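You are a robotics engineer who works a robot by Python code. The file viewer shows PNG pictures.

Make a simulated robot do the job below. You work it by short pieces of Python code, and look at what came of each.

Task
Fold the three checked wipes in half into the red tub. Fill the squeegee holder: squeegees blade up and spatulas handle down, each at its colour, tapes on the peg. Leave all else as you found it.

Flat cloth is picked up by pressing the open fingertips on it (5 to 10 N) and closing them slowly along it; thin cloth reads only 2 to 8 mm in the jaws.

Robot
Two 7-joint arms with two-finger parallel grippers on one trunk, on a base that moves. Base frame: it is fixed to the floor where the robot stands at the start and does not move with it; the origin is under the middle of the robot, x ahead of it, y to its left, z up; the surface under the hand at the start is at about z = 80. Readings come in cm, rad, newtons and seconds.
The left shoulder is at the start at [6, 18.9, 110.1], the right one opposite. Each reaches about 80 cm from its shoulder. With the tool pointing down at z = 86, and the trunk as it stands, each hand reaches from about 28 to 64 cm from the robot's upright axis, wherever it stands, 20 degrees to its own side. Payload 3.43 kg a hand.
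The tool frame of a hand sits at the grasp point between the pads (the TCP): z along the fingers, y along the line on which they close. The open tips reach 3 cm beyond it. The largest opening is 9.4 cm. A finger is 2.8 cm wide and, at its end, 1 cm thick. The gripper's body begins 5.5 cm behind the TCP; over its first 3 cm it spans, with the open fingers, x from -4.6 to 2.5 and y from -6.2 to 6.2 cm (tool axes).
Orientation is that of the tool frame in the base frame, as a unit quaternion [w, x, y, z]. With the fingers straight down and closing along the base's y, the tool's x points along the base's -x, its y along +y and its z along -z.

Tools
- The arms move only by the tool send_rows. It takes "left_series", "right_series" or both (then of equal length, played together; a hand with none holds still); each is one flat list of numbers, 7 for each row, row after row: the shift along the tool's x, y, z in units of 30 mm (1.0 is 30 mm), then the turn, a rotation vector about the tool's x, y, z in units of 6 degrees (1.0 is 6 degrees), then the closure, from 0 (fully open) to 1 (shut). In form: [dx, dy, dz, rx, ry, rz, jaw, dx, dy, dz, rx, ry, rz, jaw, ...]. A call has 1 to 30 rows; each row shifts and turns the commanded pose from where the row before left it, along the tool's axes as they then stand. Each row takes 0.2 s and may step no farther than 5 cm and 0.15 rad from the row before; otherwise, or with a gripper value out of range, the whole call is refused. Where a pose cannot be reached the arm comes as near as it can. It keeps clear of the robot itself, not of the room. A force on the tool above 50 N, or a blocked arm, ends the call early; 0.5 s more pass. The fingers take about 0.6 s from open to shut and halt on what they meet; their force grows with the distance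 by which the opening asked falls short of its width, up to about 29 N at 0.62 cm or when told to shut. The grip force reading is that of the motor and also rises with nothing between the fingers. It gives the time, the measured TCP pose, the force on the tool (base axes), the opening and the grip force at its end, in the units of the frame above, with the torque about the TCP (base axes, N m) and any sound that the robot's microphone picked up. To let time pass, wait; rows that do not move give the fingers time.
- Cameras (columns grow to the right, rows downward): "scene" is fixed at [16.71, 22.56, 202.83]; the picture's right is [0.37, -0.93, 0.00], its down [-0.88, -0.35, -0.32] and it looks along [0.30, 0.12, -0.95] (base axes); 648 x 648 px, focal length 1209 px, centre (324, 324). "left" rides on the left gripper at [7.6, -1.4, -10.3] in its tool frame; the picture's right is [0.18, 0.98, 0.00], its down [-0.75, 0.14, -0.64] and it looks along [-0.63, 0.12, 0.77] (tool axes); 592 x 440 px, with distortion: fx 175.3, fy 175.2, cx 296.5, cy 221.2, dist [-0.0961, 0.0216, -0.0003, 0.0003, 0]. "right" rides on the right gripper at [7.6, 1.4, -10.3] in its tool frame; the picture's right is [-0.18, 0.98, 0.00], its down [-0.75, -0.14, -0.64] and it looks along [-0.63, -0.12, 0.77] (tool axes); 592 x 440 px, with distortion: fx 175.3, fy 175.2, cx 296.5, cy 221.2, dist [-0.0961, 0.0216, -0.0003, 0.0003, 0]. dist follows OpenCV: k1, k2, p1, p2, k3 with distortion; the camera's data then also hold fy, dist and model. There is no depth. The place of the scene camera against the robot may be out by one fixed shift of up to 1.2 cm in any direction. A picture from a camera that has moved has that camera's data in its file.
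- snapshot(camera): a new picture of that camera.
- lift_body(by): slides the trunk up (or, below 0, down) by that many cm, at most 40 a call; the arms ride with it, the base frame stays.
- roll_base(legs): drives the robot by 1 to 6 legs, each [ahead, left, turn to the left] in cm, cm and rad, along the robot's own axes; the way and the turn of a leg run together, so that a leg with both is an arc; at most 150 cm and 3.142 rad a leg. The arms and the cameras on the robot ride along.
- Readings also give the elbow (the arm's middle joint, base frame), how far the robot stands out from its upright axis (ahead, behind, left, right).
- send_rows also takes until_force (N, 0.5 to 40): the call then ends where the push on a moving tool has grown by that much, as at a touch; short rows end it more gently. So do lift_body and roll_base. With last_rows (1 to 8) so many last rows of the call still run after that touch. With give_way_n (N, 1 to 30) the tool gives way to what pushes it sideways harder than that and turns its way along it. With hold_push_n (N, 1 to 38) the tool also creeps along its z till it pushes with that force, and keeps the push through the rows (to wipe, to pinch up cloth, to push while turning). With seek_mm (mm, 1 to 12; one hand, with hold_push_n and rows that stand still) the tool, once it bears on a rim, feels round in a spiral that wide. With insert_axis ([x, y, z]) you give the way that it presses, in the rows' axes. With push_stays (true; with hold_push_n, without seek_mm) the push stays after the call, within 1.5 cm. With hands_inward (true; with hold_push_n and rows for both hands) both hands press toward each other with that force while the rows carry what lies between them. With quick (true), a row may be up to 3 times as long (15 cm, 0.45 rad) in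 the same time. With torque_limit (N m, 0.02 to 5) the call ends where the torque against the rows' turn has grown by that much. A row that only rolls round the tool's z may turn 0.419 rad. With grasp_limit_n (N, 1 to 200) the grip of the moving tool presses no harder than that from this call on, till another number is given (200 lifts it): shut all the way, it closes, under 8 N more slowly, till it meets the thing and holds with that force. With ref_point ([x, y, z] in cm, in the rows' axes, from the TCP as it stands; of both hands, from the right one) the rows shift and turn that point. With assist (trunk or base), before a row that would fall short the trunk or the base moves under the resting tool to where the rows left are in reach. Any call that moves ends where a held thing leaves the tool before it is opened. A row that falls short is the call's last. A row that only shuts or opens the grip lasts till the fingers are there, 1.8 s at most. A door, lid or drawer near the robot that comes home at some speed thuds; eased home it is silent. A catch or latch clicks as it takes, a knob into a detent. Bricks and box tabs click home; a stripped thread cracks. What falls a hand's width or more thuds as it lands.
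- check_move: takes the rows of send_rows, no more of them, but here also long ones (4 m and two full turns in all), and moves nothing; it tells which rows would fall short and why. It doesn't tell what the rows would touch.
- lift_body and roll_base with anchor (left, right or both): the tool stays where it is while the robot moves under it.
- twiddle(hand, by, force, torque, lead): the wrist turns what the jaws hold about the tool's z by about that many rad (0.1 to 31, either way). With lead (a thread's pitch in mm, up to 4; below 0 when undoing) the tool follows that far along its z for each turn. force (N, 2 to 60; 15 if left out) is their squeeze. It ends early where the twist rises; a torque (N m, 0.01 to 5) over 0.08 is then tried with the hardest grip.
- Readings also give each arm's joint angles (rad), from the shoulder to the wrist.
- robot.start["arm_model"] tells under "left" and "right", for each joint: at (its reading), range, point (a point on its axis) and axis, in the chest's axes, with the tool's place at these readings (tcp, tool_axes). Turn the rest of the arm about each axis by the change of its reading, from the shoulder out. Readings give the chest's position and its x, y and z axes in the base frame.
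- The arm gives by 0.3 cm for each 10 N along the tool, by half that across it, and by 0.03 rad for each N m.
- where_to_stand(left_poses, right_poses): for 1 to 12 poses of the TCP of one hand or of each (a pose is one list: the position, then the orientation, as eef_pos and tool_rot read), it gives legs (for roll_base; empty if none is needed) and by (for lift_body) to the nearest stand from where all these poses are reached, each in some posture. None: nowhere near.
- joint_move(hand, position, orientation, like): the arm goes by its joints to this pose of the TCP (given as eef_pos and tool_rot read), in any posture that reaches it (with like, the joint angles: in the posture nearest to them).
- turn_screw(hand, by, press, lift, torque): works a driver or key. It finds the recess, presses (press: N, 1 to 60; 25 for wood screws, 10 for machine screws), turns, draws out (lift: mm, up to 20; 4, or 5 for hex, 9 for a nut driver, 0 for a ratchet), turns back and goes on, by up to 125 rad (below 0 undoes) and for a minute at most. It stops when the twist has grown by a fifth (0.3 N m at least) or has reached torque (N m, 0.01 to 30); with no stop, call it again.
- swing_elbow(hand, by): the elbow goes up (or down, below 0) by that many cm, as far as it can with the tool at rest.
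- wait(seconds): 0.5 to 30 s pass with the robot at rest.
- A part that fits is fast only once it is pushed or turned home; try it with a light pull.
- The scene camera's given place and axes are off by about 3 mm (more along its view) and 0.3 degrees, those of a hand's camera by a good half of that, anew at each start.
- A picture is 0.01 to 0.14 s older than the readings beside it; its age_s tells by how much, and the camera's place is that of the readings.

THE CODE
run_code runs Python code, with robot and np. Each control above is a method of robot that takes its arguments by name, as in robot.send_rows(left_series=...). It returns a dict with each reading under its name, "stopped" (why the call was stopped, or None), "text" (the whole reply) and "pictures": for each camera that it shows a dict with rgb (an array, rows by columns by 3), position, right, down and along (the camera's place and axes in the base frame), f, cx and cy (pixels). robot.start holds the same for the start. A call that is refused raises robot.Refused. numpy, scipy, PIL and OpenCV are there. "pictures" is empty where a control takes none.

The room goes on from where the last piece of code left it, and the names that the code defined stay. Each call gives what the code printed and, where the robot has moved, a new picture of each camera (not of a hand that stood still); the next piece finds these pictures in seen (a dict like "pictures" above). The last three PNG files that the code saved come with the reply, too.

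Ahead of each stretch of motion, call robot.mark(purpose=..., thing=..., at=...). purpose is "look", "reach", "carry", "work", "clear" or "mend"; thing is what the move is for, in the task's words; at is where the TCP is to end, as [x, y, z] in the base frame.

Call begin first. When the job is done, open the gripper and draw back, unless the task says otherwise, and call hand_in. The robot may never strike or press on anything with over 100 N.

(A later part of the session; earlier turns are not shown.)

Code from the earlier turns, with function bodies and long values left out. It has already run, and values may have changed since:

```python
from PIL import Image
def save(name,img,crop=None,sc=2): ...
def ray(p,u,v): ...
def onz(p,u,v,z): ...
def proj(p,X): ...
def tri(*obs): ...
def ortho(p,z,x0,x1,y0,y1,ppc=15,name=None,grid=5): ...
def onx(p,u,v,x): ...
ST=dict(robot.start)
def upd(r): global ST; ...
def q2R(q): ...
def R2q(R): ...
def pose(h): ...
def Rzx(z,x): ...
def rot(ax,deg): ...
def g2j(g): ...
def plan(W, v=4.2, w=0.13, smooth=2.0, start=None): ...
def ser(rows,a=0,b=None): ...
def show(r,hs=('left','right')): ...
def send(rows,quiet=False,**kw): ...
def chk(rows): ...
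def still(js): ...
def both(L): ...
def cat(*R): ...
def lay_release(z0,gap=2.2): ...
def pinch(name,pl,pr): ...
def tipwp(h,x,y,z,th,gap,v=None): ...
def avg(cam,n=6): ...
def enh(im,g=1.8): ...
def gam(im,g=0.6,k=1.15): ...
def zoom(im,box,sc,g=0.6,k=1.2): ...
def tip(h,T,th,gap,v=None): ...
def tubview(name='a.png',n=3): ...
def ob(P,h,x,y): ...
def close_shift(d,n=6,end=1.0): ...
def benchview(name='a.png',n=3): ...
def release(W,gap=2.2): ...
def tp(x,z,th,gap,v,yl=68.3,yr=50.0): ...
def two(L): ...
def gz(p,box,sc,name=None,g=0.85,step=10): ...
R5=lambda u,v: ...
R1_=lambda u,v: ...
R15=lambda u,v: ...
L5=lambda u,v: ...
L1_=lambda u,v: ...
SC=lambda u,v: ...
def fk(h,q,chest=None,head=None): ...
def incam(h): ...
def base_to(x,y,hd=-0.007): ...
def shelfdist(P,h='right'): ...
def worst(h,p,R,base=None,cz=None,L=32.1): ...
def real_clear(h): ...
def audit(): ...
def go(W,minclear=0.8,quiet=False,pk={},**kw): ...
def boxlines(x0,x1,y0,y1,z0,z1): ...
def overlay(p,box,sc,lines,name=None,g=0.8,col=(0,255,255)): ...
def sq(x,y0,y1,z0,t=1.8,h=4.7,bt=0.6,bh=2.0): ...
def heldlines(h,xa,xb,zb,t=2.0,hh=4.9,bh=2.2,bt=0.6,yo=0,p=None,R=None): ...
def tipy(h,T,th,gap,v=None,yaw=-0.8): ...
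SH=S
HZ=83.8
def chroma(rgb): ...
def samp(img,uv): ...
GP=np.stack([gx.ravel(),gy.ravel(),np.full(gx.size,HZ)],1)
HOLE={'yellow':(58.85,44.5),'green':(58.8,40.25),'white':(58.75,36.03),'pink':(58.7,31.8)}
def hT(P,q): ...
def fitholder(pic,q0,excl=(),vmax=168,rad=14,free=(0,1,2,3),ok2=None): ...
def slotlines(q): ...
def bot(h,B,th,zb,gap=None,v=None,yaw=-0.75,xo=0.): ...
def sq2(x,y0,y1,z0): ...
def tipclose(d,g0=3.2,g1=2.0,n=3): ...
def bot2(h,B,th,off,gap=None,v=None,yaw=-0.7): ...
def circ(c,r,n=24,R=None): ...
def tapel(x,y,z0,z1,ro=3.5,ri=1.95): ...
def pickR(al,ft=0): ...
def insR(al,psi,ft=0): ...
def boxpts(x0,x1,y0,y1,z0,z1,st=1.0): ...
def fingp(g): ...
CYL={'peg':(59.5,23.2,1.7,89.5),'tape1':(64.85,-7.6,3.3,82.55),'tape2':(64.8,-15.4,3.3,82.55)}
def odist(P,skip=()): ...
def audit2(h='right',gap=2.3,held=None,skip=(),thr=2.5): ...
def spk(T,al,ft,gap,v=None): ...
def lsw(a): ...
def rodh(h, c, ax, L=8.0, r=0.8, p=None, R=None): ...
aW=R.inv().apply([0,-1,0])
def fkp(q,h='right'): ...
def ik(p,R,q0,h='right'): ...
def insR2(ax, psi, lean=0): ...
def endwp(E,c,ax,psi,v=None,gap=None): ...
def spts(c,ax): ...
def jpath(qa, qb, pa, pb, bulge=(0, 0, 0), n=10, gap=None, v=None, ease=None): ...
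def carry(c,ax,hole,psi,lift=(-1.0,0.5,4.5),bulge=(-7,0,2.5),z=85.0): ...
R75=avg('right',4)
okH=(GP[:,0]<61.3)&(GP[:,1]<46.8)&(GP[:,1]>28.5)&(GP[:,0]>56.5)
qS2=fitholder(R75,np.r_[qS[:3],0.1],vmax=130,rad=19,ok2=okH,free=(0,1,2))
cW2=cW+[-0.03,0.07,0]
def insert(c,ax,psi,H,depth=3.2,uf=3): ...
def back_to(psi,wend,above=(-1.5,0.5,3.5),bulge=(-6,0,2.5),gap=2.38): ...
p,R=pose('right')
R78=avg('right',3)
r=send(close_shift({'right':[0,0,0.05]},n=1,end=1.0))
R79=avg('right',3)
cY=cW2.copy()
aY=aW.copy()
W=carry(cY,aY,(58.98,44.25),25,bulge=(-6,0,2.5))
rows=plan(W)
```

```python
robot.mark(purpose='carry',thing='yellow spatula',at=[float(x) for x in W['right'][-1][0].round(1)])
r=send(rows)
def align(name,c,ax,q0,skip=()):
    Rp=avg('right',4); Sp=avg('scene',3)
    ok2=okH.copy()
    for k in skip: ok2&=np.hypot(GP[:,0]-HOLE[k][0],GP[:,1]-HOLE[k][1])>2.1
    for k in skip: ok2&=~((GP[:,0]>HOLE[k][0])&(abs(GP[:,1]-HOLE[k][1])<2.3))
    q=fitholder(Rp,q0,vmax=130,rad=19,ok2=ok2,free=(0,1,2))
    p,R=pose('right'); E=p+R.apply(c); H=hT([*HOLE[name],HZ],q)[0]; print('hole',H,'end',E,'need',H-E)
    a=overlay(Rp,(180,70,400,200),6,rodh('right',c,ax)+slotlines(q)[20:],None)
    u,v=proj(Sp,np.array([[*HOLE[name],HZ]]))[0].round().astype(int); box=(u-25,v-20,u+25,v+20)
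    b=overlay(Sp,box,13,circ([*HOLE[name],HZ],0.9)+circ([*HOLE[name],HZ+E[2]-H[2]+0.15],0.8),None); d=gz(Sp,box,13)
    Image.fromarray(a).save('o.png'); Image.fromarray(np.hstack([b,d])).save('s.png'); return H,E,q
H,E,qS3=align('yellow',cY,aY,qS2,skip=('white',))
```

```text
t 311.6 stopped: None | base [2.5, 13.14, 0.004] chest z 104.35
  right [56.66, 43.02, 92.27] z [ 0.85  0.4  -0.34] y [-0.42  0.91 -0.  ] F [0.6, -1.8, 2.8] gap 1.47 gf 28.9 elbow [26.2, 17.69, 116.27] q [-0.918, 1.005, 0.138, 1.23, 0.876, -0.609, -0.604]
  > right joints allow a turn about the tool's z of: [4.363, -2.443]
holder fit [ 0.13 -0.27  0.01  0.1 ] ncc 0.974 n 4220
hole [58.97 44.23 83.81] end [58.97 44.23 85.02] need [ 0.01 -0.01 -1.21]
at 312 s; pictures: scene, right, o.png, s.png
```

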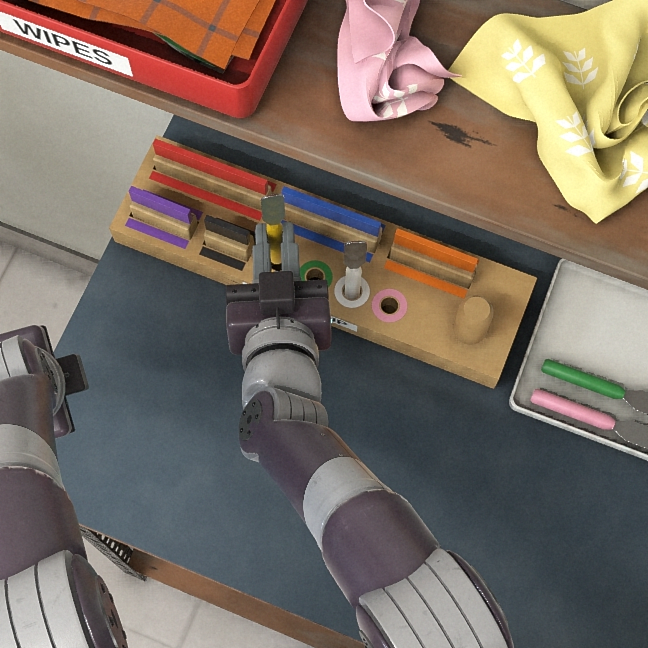

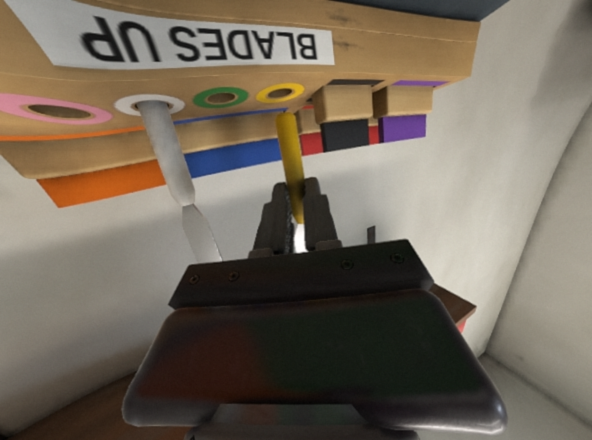

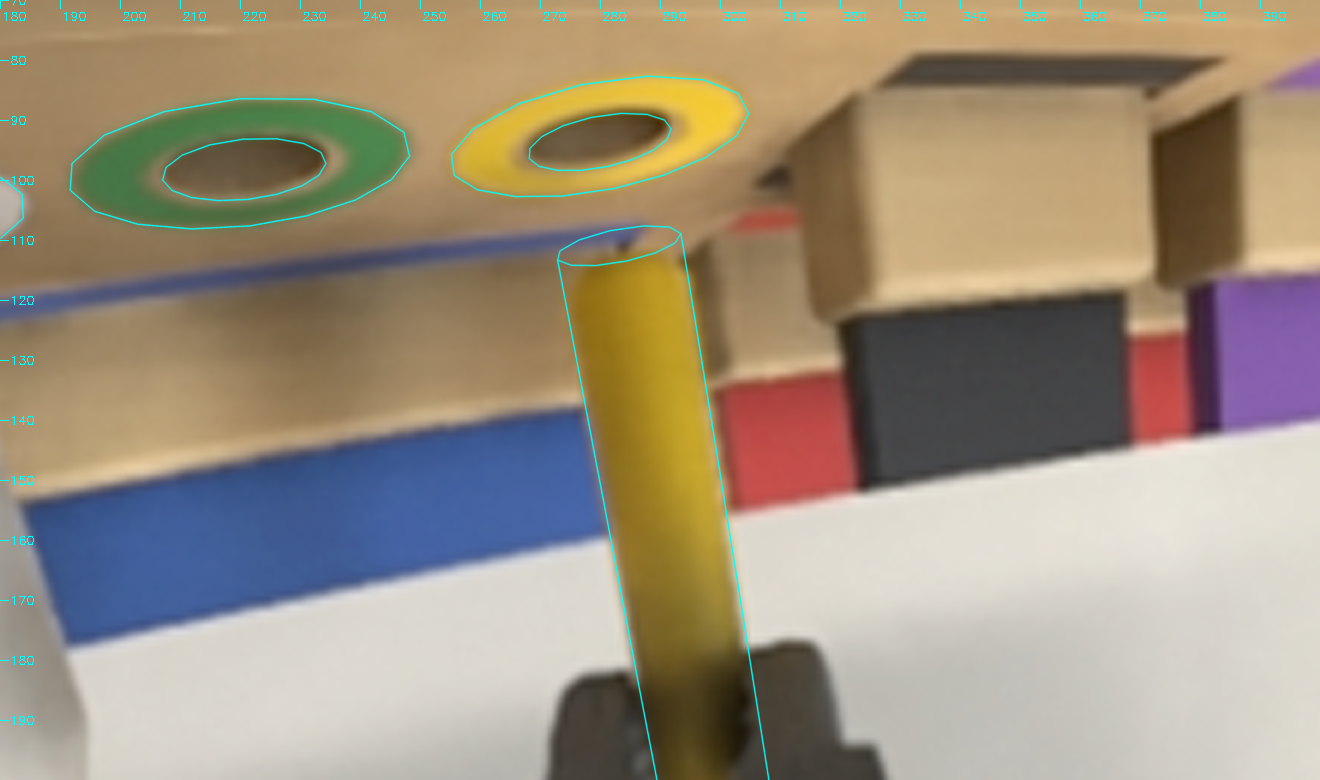

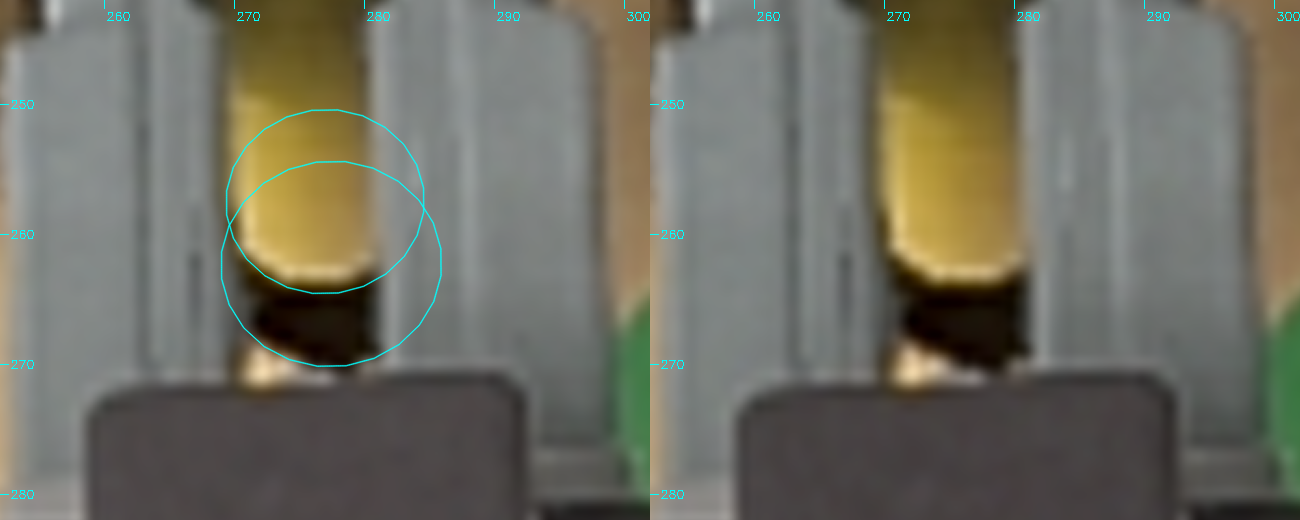

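```python
r=insert(cY,aY,25,[58.93,44.2,83.81],depth=2.9)
p,R=pose('right'); dep=83.81-(p+R.apply(cY))[2]
if dep>2.2:
    robot.mark(purpose='clear',thing='yellow spatula',at=[51.2,40.5,91])
    r=send({'right':still([g2j(2.38)]*3)},quiet=True)
    CYL['sp_yellow']=(58.85,44.4,1.15,96.8)
    W=back_to(25,spk([59.4,8.75,83.0],20,5,2.38,1.8),bulge=(-8,0,3.0))
    rows=plan(W); res=audit2(gap=2.38)
    if all(v[0]>0.9 or v[1]<3 for v in res.values()):
        robot.mark(purpose='reach',thing='green spatula',at=[59.4,7.7,83.5])
        r=go(W)
        if r:
            R80=avg('right',4); print(R80['position']); ortho(R80,80.9,52,63,-2,20,70,'o.png',grid=1)
```

```text
clearance (shelf, wall): {'right': (19.4, 18.3)}
rows 8 every row is in reach
t 314.3 stopped: stopped in row 8 (right hand): the force on the tool changed by as much as was asked; the commanded pose now lies on the row's line, as far along as the tool got | base [2.5, 13.14, 0.004] chest z 104.35
  right [56.65, 42.87, 88.39] z [ 0.85  0.4  -0.34] y [-0.42  0.91 -0.  ] F [0.5, -1.3, 3.7] gap 1.47 gf 29.2 elbow [26.69, 18.4, 113.58] q [-0.916, 1.08, 0.168, 1.18, 0.813, -0.646, -0.529]
  > right joints allow a turn about the tool's z of: [4.189, -2.443]
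  > stopped in row 8 (right hand): the force on the tool changed by as much as was asked; the commanded pose now lies on the row's line, as far along as the tool got
  real clearance {'right': (20.8, 49.1)}
end [58.97 44.1  81.14] depth 2.67
[-0.98  0.82  0.34  1.39  0.79 -0.76 -0.44] 0.0 [-0.14  0.62  0.33  1.35  0.51  0.7   1.32] 0.0
near: {('body', 'sp_white'): (2.39, 0), ('fing', 'holder'): (2.48, 0), ('fing', 'frontsq'): (1.31, 0), ('fing', 'sp_yellow'): (0.0, 0)}
clearance (shelf, wall): {'right': (4.0, 9.8)}
rows 26 every row is in reach
t 321.1 stopped: None | base [2.5, 13.14, 0.004] chest z 104.38
  right [59.17, 7.63, 85.81] z [ 0.08  0.34 -0.94] y [1.   0.01 0.09] F [-0.1, -0.7, 0.8] gap 2.37 gf 0.1 elbow [35.42, -2.19, 120.99] q [-0.122, 0.869, 0.087, 1.363, 0.503, 0.756, 1.318]
  > right joints allow a turn about the tool's z of: [1.571, -4.363]
  real clearance {'right': (4.5, 42.9)}
[59.48 11.32 98.14]
at 321 s; pictures: scene, right, o.png
```

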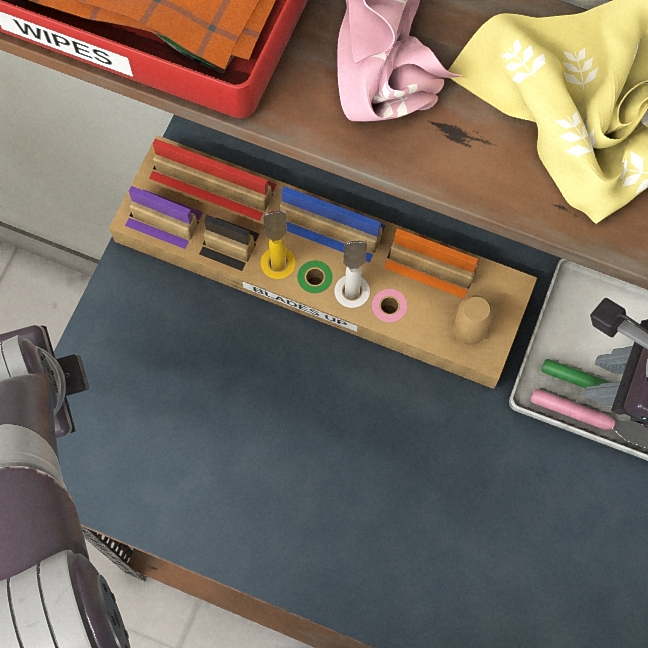

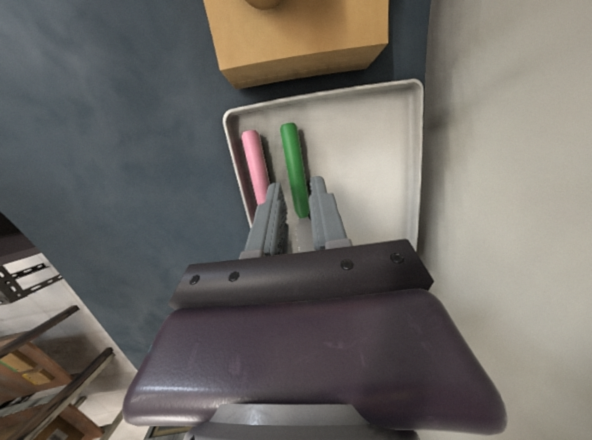

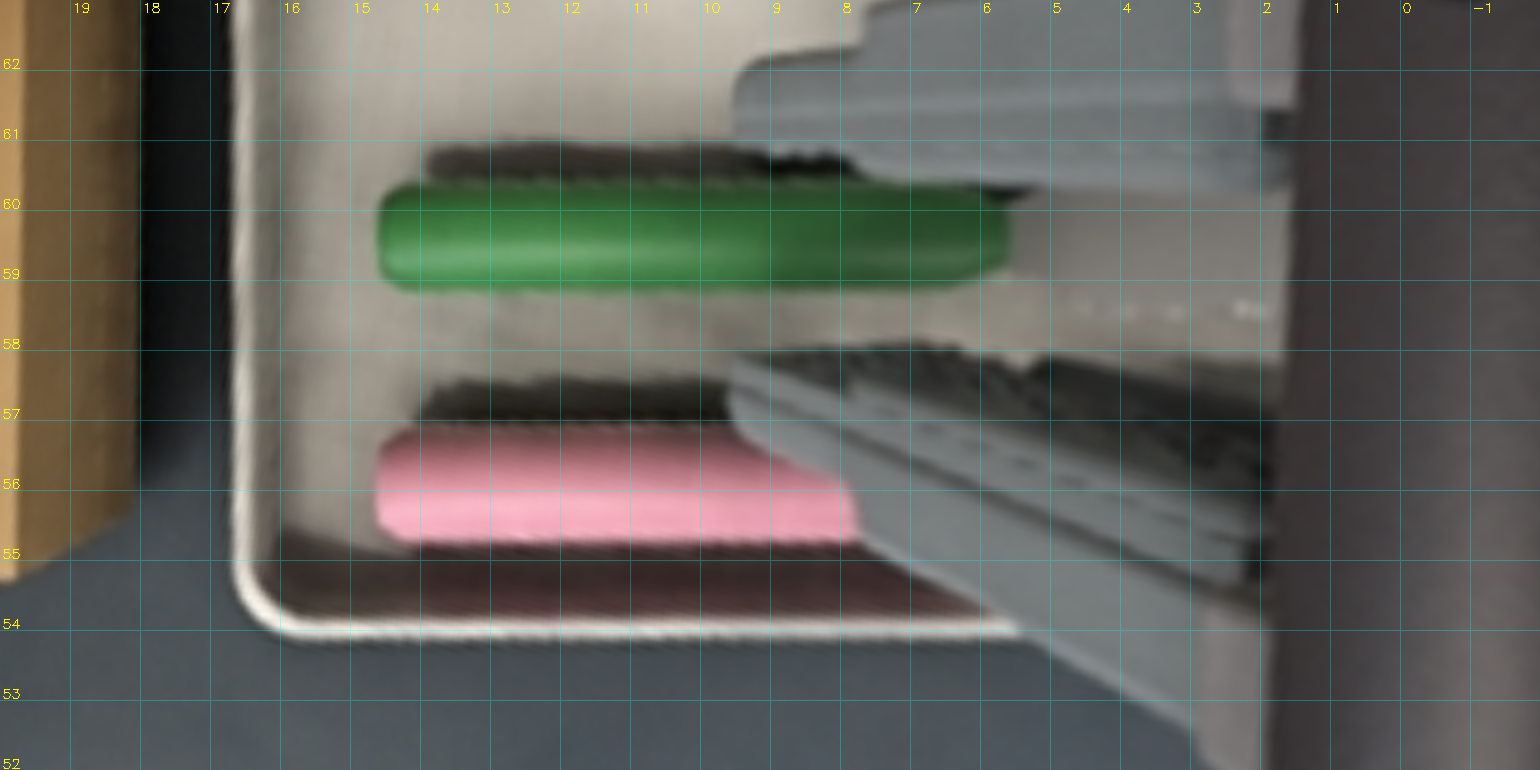

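```python
W={'right':[spk([59.5,8.35,81.9],20,2,None,1.0),spk([59.52,8.35,81.1],20,1,None,0.6),spk([59.52,8.35,80.62],20,1,None,0.3)]}
r=go(W,until_force=3,pk=dict(smooth=1.5))
p,R=pose('right'); tz=(p+R.apply([0,0,3]))[2]; print('tips z',tz)
if tz<80.9:
    r=send(close_shift({'right':[0,0,0.05]},n=1,end=1.0))
    R81=avg('right',3); cG=cW2.copy(); aG=aW.copy()
    overlay(R81,(240,90,350,250),7,rodh('right',cG,aG),'o.png')
    W=carry(cG,aG,(58.95,40.0),6,lift=(-1.5,0,4.5),bulge=(-8,-2,2.5))
    rows=plan(W); audit(); audit2(gap=1.5,held=spts(cG,aG)); c=chk(rows)
```

```text
clearance (shelf, wall): {'right': (4.4, 9.2)}
rows 6 every row is in reach
t 322.8 stopped: None | base [2.5, 13.14, 0.004] chest z 104.37
  right [59.45, 7.38, 83.46] z [ 0.02  0.34 -0.94] y [ 1.   -0.    0.02] F [-0.2, -1.0, 1.1] gap 2.37 gf 0.1 elbow [36.79, -2.3, 118.51] q [-0.113, 0.965, 0.072, 1.276, 0.478, 0.826, 1.36]
  > right joints allow a turn about the tool's z of: [1.571, -4.363]
  real clearance {'right': (5.2, 42.5)}
tips z 80.64077561067903
t 323.8 stopped: None | base [2.5, 13.14, 0.004] chest z 104.37
  right [59.46, 7.37, 83.47] z [ 0.02  0.34 -0.94] y [ 1.   -0.    0.02] F [0.0, -0.9, 1.1] gap 1.47 gf 29.2 elbow [36.79, -2.3, 118.51] q [-0.113, 0.967, 0.07, 1.274, 0.476, 0.827, 1.361]
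  > right joints allow a turn about the tool's z of: [1.571, -4.363]
[-0.12  0.68  0.31  1.3   0.49  0.76  1.33] 0.0 [-1.04  0.88  0.28  1.21  1.36 -0.9  -0.8 ] 0.0
clearance (shelf, wall): {'right': (4.1, 9.3)}
near: {('fing', 'bench'): (0.76, 0), ('fing', 'sp_white'): (0.96, 24), ('fing', 'sp_yellow'): (1.62, 23), ('held', 'bench'): (0.67, 0), ('held', 'rimL'): (1.87, 1), ('held', 'holder'): (1.3, 24), ('held', 'sp_white'): (1.76, 23), ('held', 'sp_yellow'): (2.11, 24)}
rows 25 every row is in reach
at 324 s; pictures: scene, right, o.png
```

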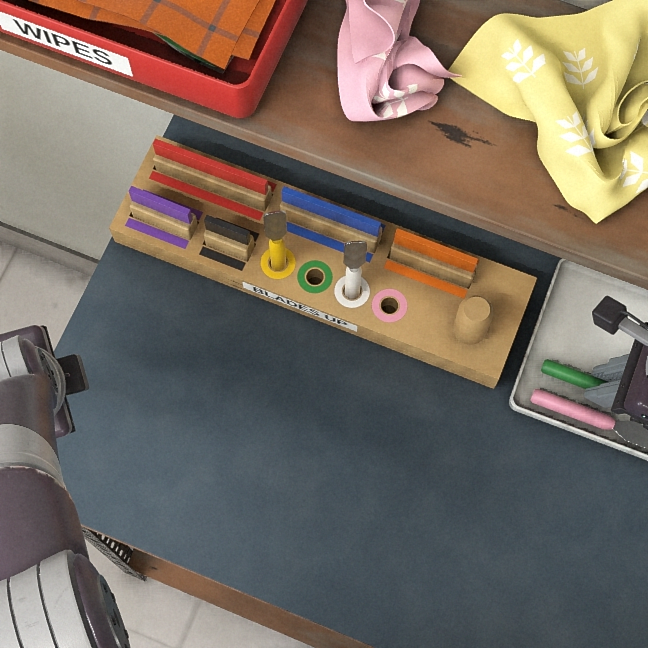

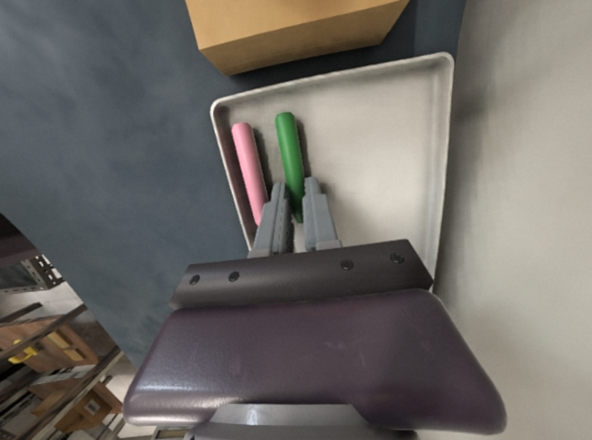

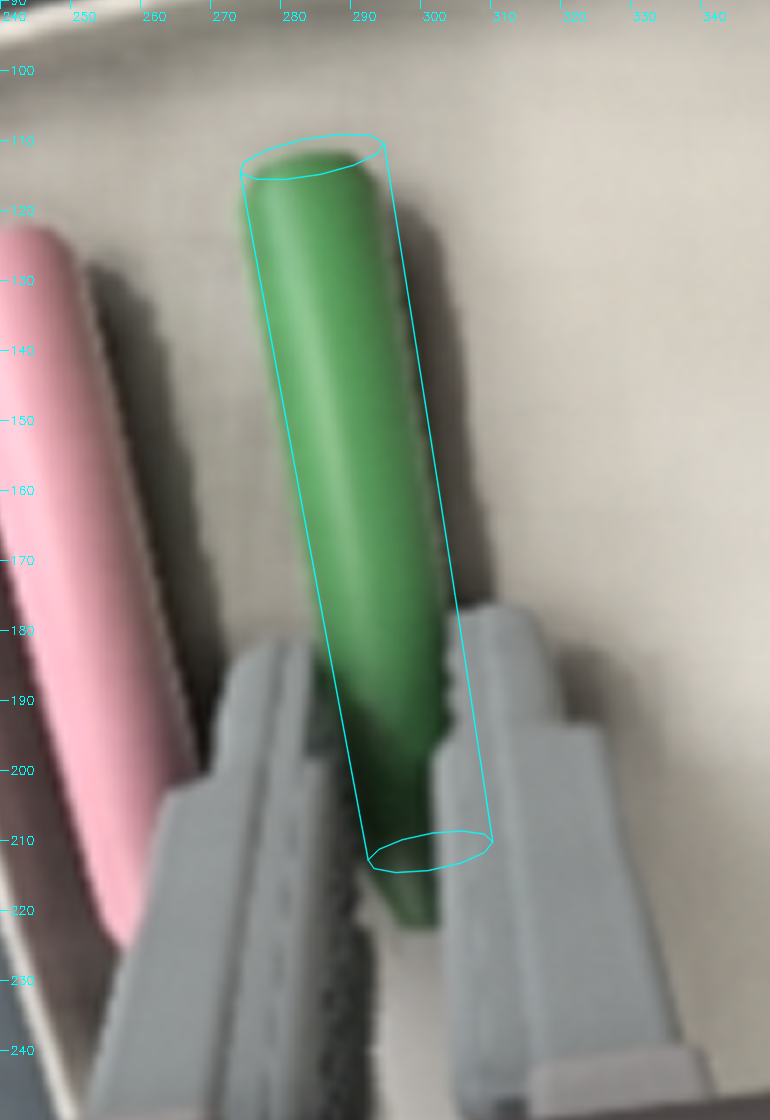

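```python
def carry(c,ax,hole,psi,lift=(-1.0,0.5,4.5),bulge=(-7,0,2.5),z=85.0,back=4):
    p,R=pose('right'); p1=p+lift; R1=rot('y',-5)*R
    qa,e1=ik(p1,R1,np.array(ST['right_joint angles']))
    d=np.array([np.cos(np.radians(psi)),np.sin(np.radians(psi)),0])
    w2=endwp(np.array([hole[0],hole[1],z+1.2])-back*d,c,ax,psi); w3=endwp([hole[0],hole[1],z],c,ax,psi,1.8)
    qb,e2=ik(w2[0],w2[1],np.array([-0.85,0.8,0.3,1.3,0.8,-0.7,-0.5])); print(qa.round(2),e1,qb.round(2),e2)
    J=jpath(qa,qb,p1,w2[0],bulge); J[-1]=w2
    return {'right':[(p+np.array([0,0,1.5]),rot('y',-2)*R,None,1.2),(p1,R1,None,2.5)]+J+[w3]}
W=carry(cG,aG,(58.95,40.0),4,lift=(-1.5,0,4.5),bulge=(-6,-1,2.5),back=6.5)
rows=plan(W); res=audit2(gap=1.5,held=spts(cG,aG))
robot.mark(purpose='carry',thing='green spatula',at=[float(x) for x in W['right'][-1][0].round(1)])
if all(v[0]>1.05 or v[1]<3 for v in res.values()):
    r=go(W)
    if r: H,E,qS4=align('green',cG,aG,qS3,skip=('white','yellow'))
```

```text
[-0.12  0.68  0.31  1.3   0.49  0.76  1.33] 0.0 [-1.1   0.86  0.29  1.24  1.41 -0.96 -0.79] 0.0
near: {('fing', 'bench'): (0.76, 0), ('fing', 'sp_white'): (1.04, 25), ('fing', 'sp_yellow'): (1.63, 25), ('held', 'bench'): (0.67, 0), ('held', 'rimL'): (1.87, 1), ('held', 'holder'): (1.3, 25), ('held', 'sp_white'): (1.78, 24), ('held', 'sp_yellow'): (2.1, 25)}
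at 324 s; pictures: none, as the robot has not moved
```

```python
r=go(W)
if r: H,E,qS4=align('green',cG,aG,qS3,skip=('white','yellow'))
```

```text
clearance (shelf, wall): {'right': (4.1, 9.3)}
rows 26 every row is in reach
t 329.2 stopped: None | base [2.5, 13.14, 0.004] chest z 104.36
  right [56.37, 39.66, 92.25] z [ 0.94  0.07 -0.34] y [-0.07  1.    0.  ] F [0.2, -1.0, 2.3] gap 1.47 gf 28.9 elbow [24.91, 19.51, 115.29] q [-0.988, 1.129, -0.031, 1.225, 1.382, -0.864, -0.862]
  > right joints allow a turn about the tool's z of: [4.363, -2.094]
  real clearance {'right': (21.2, 43.1)}
holder fit [ 0.19 -0.3   0.02  0.1 ] ncc 0.968 n 3373
hole [58.99 39.95 83.82] end [58.94 40.02 84.99] need [ 0.05 -0.07 -1.18]
at 329 s; pictures: scene, right, o.png, s.png
```

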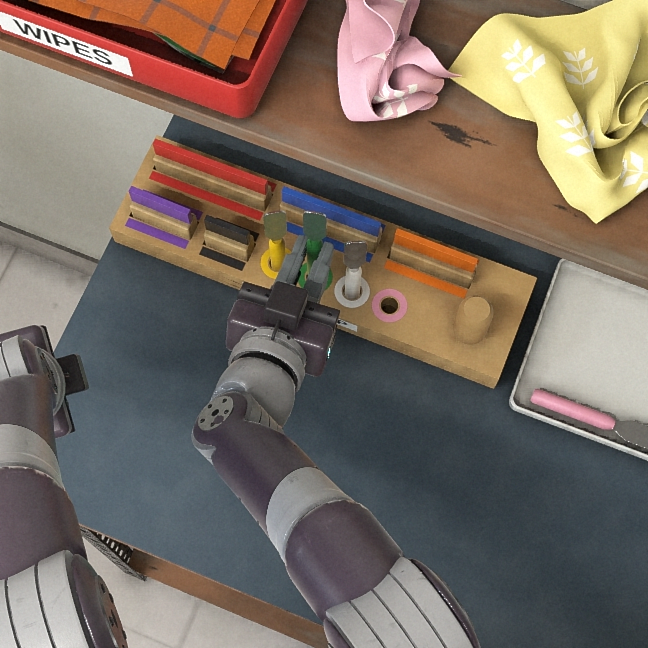

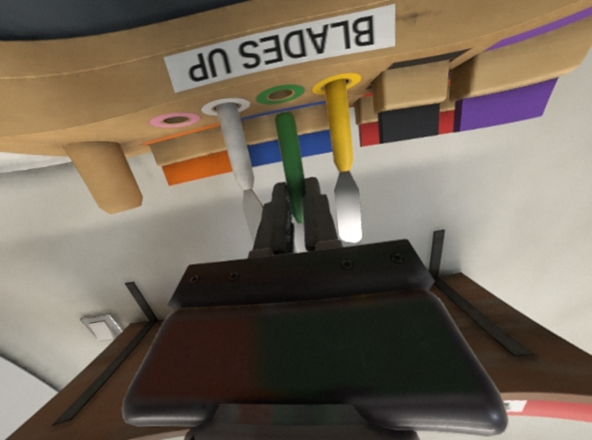

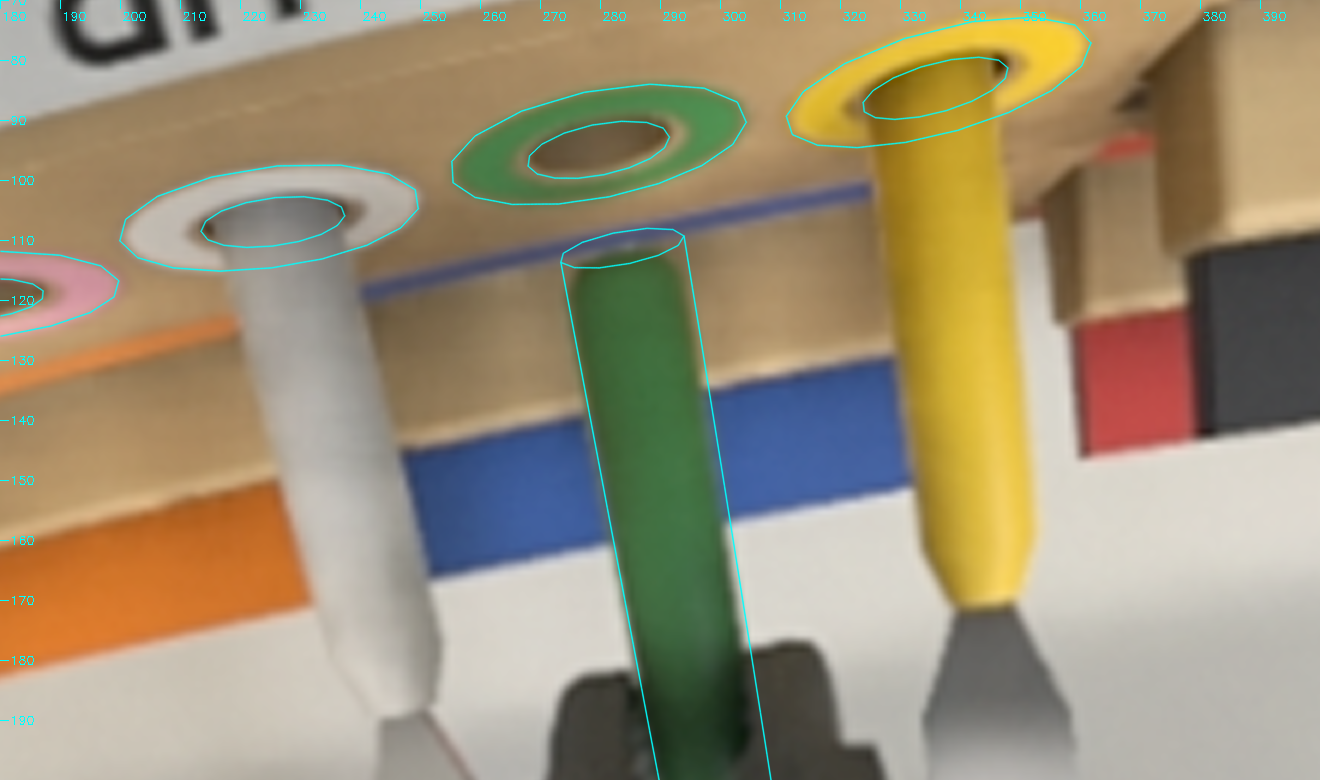

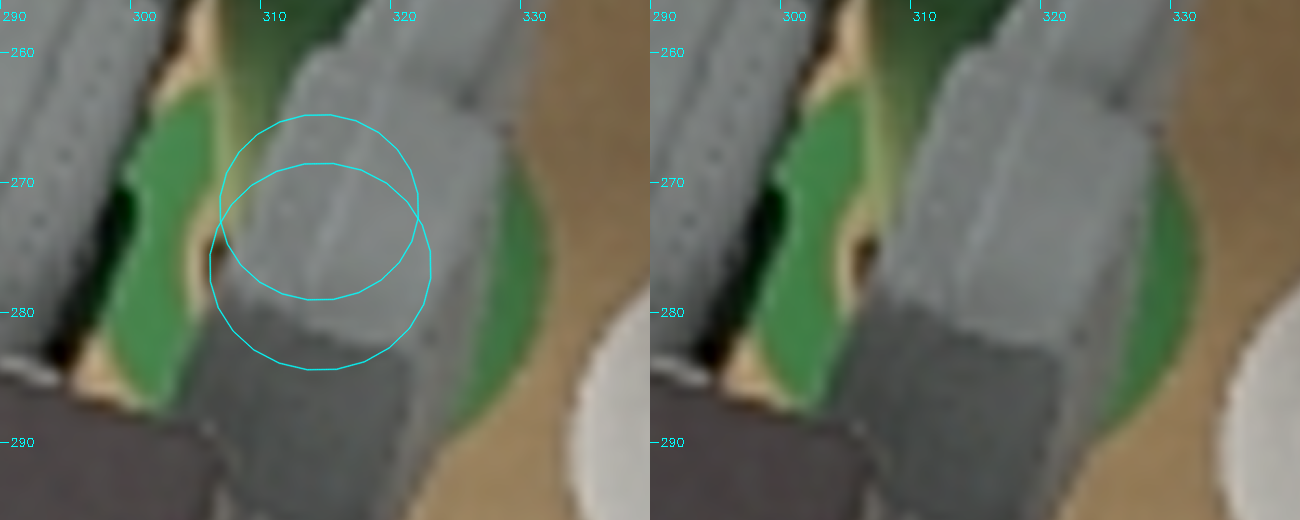

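```python
r=insert(cG,aG,4,[58.95,39.97,83.82],depth=2.85)
p,R=pose('right'); dep=83.82-(p+R.apply(cG))[2]
if dep>2.2:
    robot.mark(purpose='clear',thing='green spatula',at=[50.4,39.2,91])
    r=send({'right':still([g2j(2.38)]*3)},quiet=True)
    CYL['sp_green']=(58.9,40.1,1.15,96.8)
    W=back_to(4,spk([56.45,8.37,83.0],20,2,2.38,1.8),bulge=(-6,0,3.0))
    rows=plan(W); res=audit2(gap=2.38)
    if all(v[0]>0.9 or v[1]<3 for v in res.values()):
        robot.mark(purpose='reach',thing='pink spatula',at=[56.9,7.4,83.5])
        r=go(W)
        if r:
            R82=avg('right',4); print(R82['position']); ortho(R82,80.9,52,63,-2,20,70,'o.png',grid=1)
```

```text
clearance (shelf, wall): {'right': (21.3, 20.8)}
rows 8 every row is in reach
t 331.8 stopped: stopped in row 8 (right hand): the force on the tool changed by as much as was asked; the commanded pose now lies on the row's line, as far along as the tool got | base [2.5, 13.14, 0.004] chest z 104.36
  right [56.49, 39.62, 88.5] z [ 0.94  0.07 -0.34] y [-0.07  1.   -0.01] F [0.3, -0.7, 3.7] gap 1.47 gf 28.8 elbow [25.4, 20.19, 112.47] q [-0.986, 1.211, -0.01, 1.169, 1.342, -0.876, -0.81]
  > right joints allow a turn about the tool's z of: [4.189, -2.094]
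  > stopped in row 8 (right hand): the force on the tool changed by as much as was asked; the commanded pose now lies on the row's line, as far along as the tool got
  real clearance {'right': (22.5, 45.8)}
end [59.07 39.93 81.24] depth 2.58
[-1.09  0.93  0.28  1.22  1.38 -0.96 -0.75] 0.0 [-0.14  0.56  0.35  1.44  0.52  0.71  1.31] 0.0
near: {('fing', 'sp_white'): (0.61, 0), ('fing', 'sp_yellow'): (1.17, 0), ('fing', 'sp_green'): (0.0, 0), ('fing', 'rimF'): (1.11, 24)}
clearance (shelf, wall): {'right': (4.7, 12.4)}
rows 25 every row is in reach
t 338.6 stopped: None | base [2.5, 13.14, 0.004] chest z 104.35
  right [56.32, 7.22, 85.86] z [ 0.03  0.34 -0.94] y [ 1.   -0.    0.03] F [-0.1, -1.0, 1.0] gap 2.37 gf 0.0 elbow [34.58, -2.41, 122.6] q [-0.119, 0.873, -0.028, 1.543, 0.518, 0.744, 1.304]
  > right joints allow a turn about the tool's z of: [1.571, -4.363]
  real clearance {'right': (5.0, 46.8)}
[57.31 10.9  98.18]
at 339 s; pictures: scene, right, o.png
```

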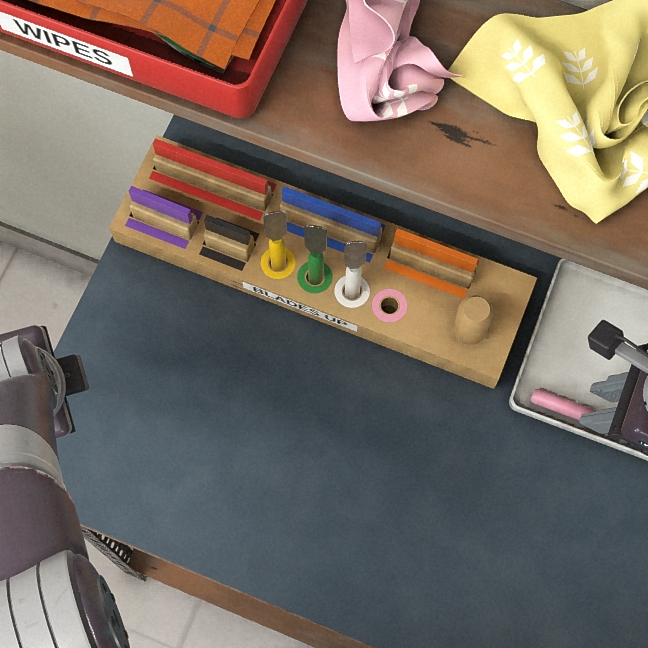

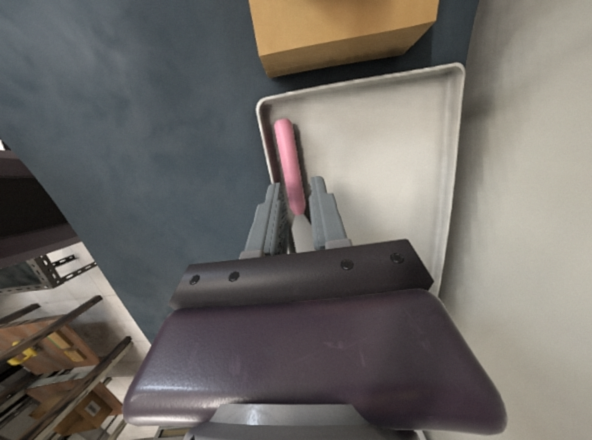

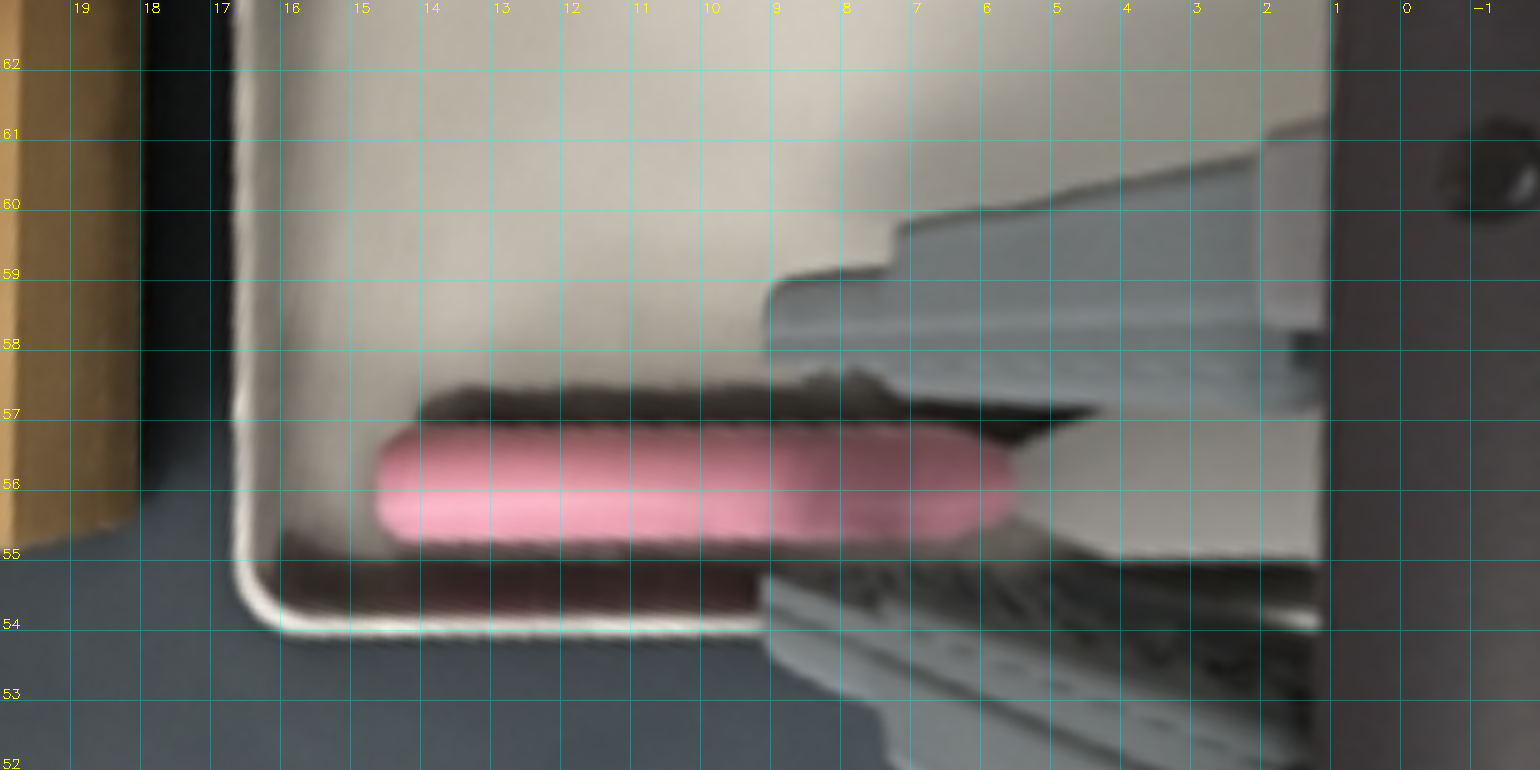

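```python
W={'right':[spk([56.47,8.37,81.85],20,1,None,0.8),spk([56.8,8.37,81.3],20,1,None,0.45),spk([57.0,8.37,80.62],20,1,None,0.35)]}
r=go(W,until_force=3,pk=dict(smooth=1.5))
p,R=pose('right'); tz=(p+R.apply([0,0,3]))[2]; print('tips z',tz)
if tz<80.9:
    r=send(close_shift({'right':[0,0,0.05]},n=1,end=1.0))
    R83=avg('right',3); cP=cW2.copy(); aP=aW.copy()
    overlay(R83,(240,90,350,250),5,rodh('right',cP,aP),'o2.png')
    if 1.35<ST['right_finger_gap']<1.6:
        W=carry(cP,aP,(58.85,31.57),18,lift=(-1.5,0,4.5),bulge=(-6,-1,2.5),back=5)
        rows=plan(W); res=audit2(gap=1.5,held=spts(cP,aP))
        robot.mark(purpose='carry',thing='pink spatula',at=[float(x) for x in W['right'][-1][0].round(1)])
        if all(v[0]>0.9 or v[1]<3 for v in res.values()):
            r=go(W)
            if r: H,E,qS5=align('pink',cP,aP,qS3,skip=('white','yellow','green'))
```

```text
clearance (shelf, wall): {'right': (5.0, 11.7)}
rows 7 every row is in reach
t 340.5 stopped: None | base [2.5, 13.14, 0.004] chest z 104.36
  right [56.92, 7.38, 83.43] z [ 0.01  0.34 -0.94] y [ 1.   -0.    0.01] F [0.2, -0.7, 1.1] gap 2.37 gf 0.0 elbow [35.92, -2.21, 120.48] q [-0.12, 0.944, -0.023, 1.482, 0.518, 0.745, 1.306]
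  > right joints allow a turn about the tool's z of: [1.571, -4.363]
  real clearance {'right': (5.6, 47.7)}
tips z 80.60890030728679
t 341.5 stopped: None | base [2.5, 13.14, 0.004] chest z 104.35
  right [56.91, 7.41, 83.43] z [ 0.01  0.34 -0.94] y [ 1.   -0.    0.02] F [0.0, -0.8, 0.9] gap 1.47 gf 29.2 elbow [35.92, -2.21, 120.48] q [-0.12, 0.946, -0.023, 1.482, 0.517, 0.747, 1.309]
  > right joints allow a turn about the tool's z of: [1.571, -4.363]
[-0.13  0.6   0.35  1.42  0.53  0.7   1.3 ] 0.0 [-0.86  0.55  0.45  1.71  0.69 -0.88 -0.29] 0.0
near: {('fing', 'bench'): (0.73, 0), ('fing', 'rimF'): (0.94, 1), ('fing', 'sp_white'): (1.45, 24), ('held', 'bench'): (0.64, 0), ('held', 'rimF'): (1.72, 0), ('held', 'rimL'): (1.83, 0), ('held', 'holder'): (1.3, 24), ('held', 'sp_white'): (2.1, 24)}
clearance (shelf, wall): {'right': (5.1, 11.8)}
rows 25 every row is in reach
t 346.9 stopped: None | base [2.5, 13.14, 0.004] chest z 104.38
  right [56.45, 30.64, 92.3] z [ 0.89  0.29 -0.34] y [-0.31  0.95 -0.  ] F [0.1, -1.7, 2.5] gap 1.47 gf 28.8 elbow [26.01, 12.2, 120.51] q [-0.791, 0.604, 0.56, 1.421, 0.682, -0.754, -0.361]
  > right joints allow a turn about the tool's z of: [3.84, -2.618]
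  real clearance {'right': (19.0, 58.1)}
holder fit [ 0.26 -0.17  0.    0.1 ] ncc 0.949 n 2441
hole [58.98 31.62 83.8 ] end [58.85 31.58 85.04] need [ 0.12  0.04 -1.24]
at 347 s; pictures: scene, right, o2.png, o.png, s.png
```

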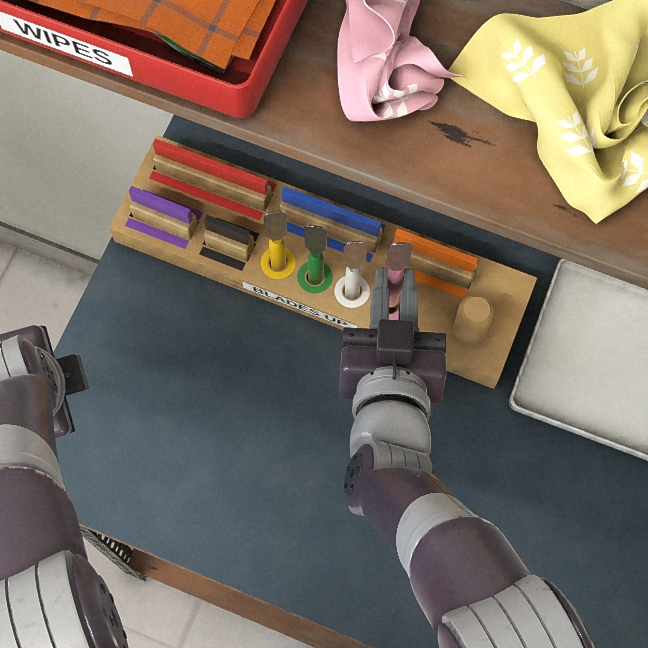

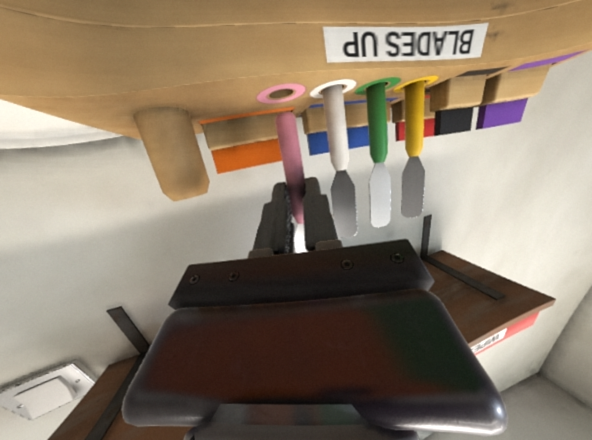

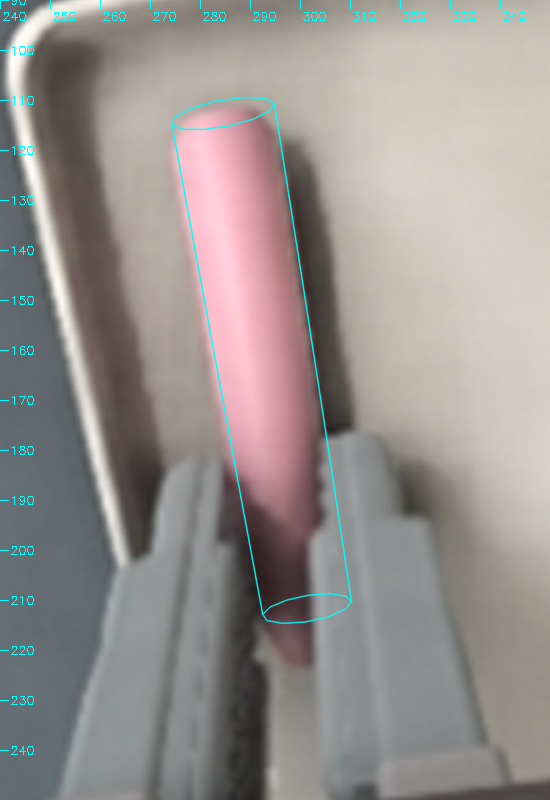

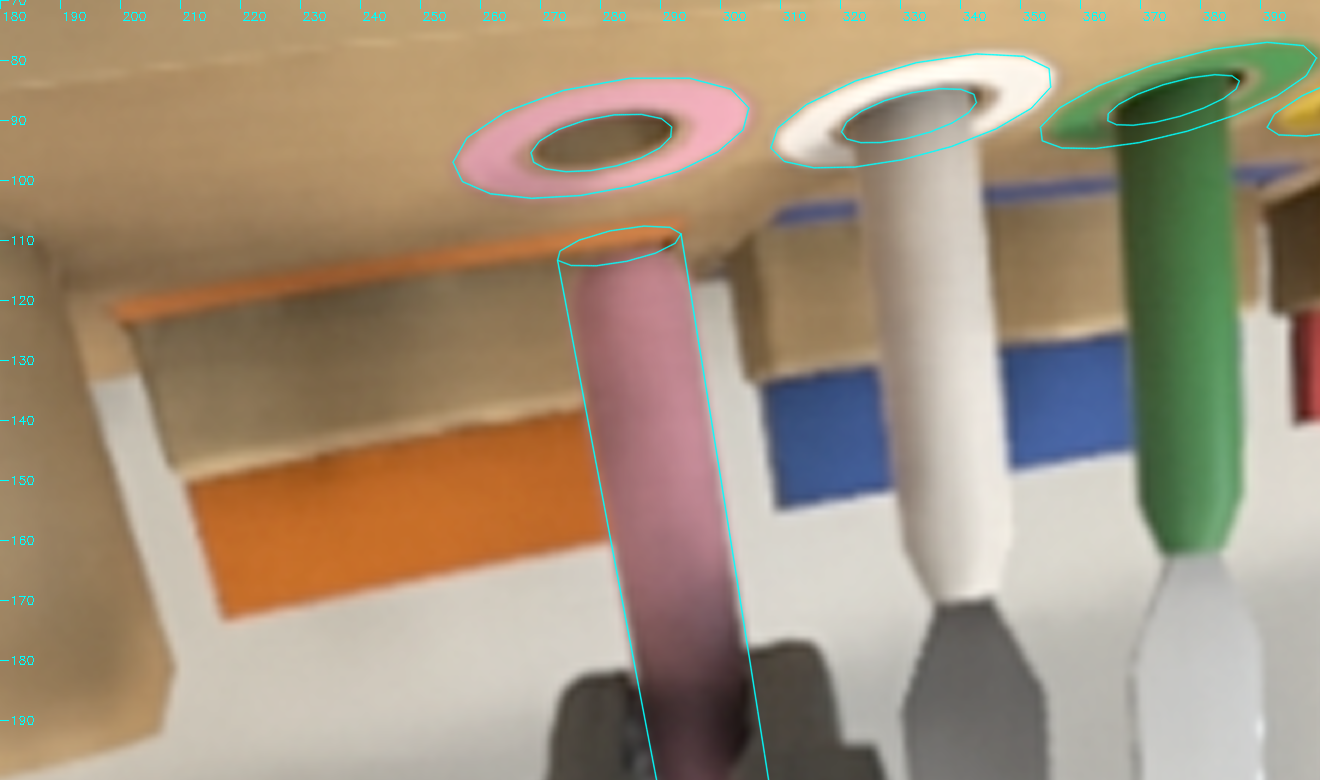

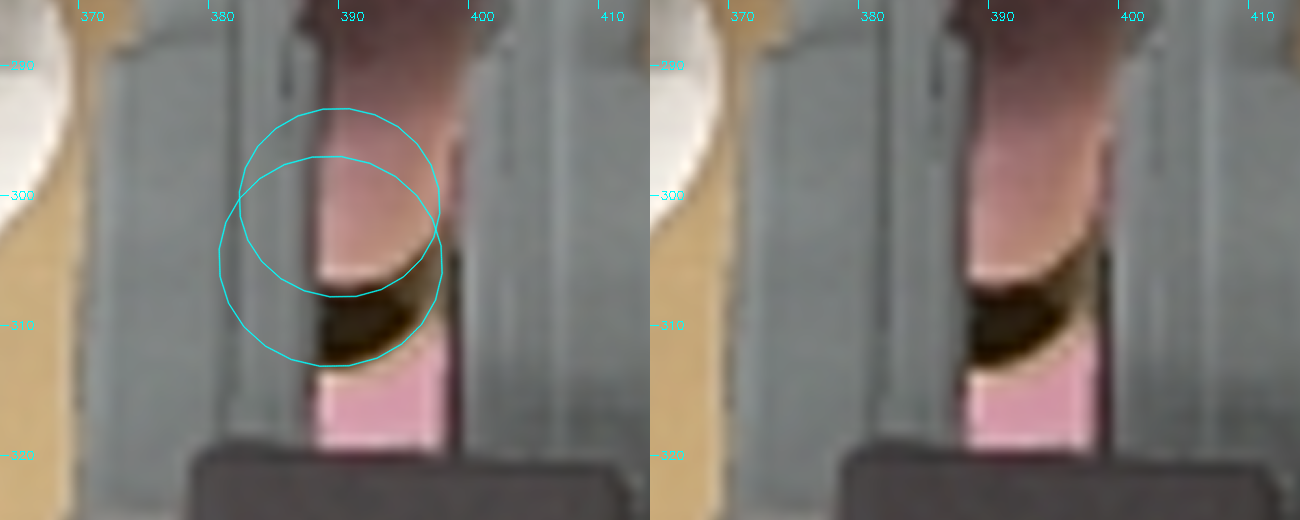

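```python
R84=avg('right',4)
def pegl(x,y,z0,r=1.6,h=5.75,ch=0.6,rt=1.33):
    return circ([x,y,z0],r)+circ([x,y,z0+h-ch],r)+circ([x,y,z0+h],rt)
PEG=np.array([59.55,23.2,HZ])
a=overlay(R84,(120,90,230,220),6,pegl(*hT(PEG,qS5)[0]),None); b=overlay(R75,(30,100,160,230),6,pegl(*hT(PEG,qS2)[0]),None); c=overlay(SH,(448,288,498,353),12,pegl(*PEG),None)
Image.fromarray(np.hstack([a,b,c])).save('o.png')
r=insert(cP,aP,18,[58.85,31.58,83.8],depth=2.85)
```

```text
clearance (shelf, wall): {'right': (18.2, 19.3)}
rows 8 every row is in reach
t 349.5 stopped: stopped in row 8 (right hand): the force on the tool changed by as much as was asked; the commanded pose now lies on the row's line, as far along as the tool got | base [2.5, 13.14, 0.004] chest z 104.38
  right [56.45, 30.64, 88.49] z [ 0.9   0.3  -0.33] y [-0.31  0.95  0.  ] F [0.3, -1.0, 3.6] gap 1.47 gf 29.1 elbow [27.0, 13.22, 117.7] q [-0.791, 0.696, 0.593, 1.365, 0.637, -0.815, -0.298]
  > right joints allow a turn about the tool's z of: [3.84, -2.618]
  > stopped in row 8 (right hand): the force on the tool changed by as much as was asked; the commanded pose now lies on the row's line, as far along as the tool got
  real clearance {'right': (19.8, 62.1)}
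end [58.91 31.62 81.25] depth 2.55
at 350 s; pictures: scene, right
```

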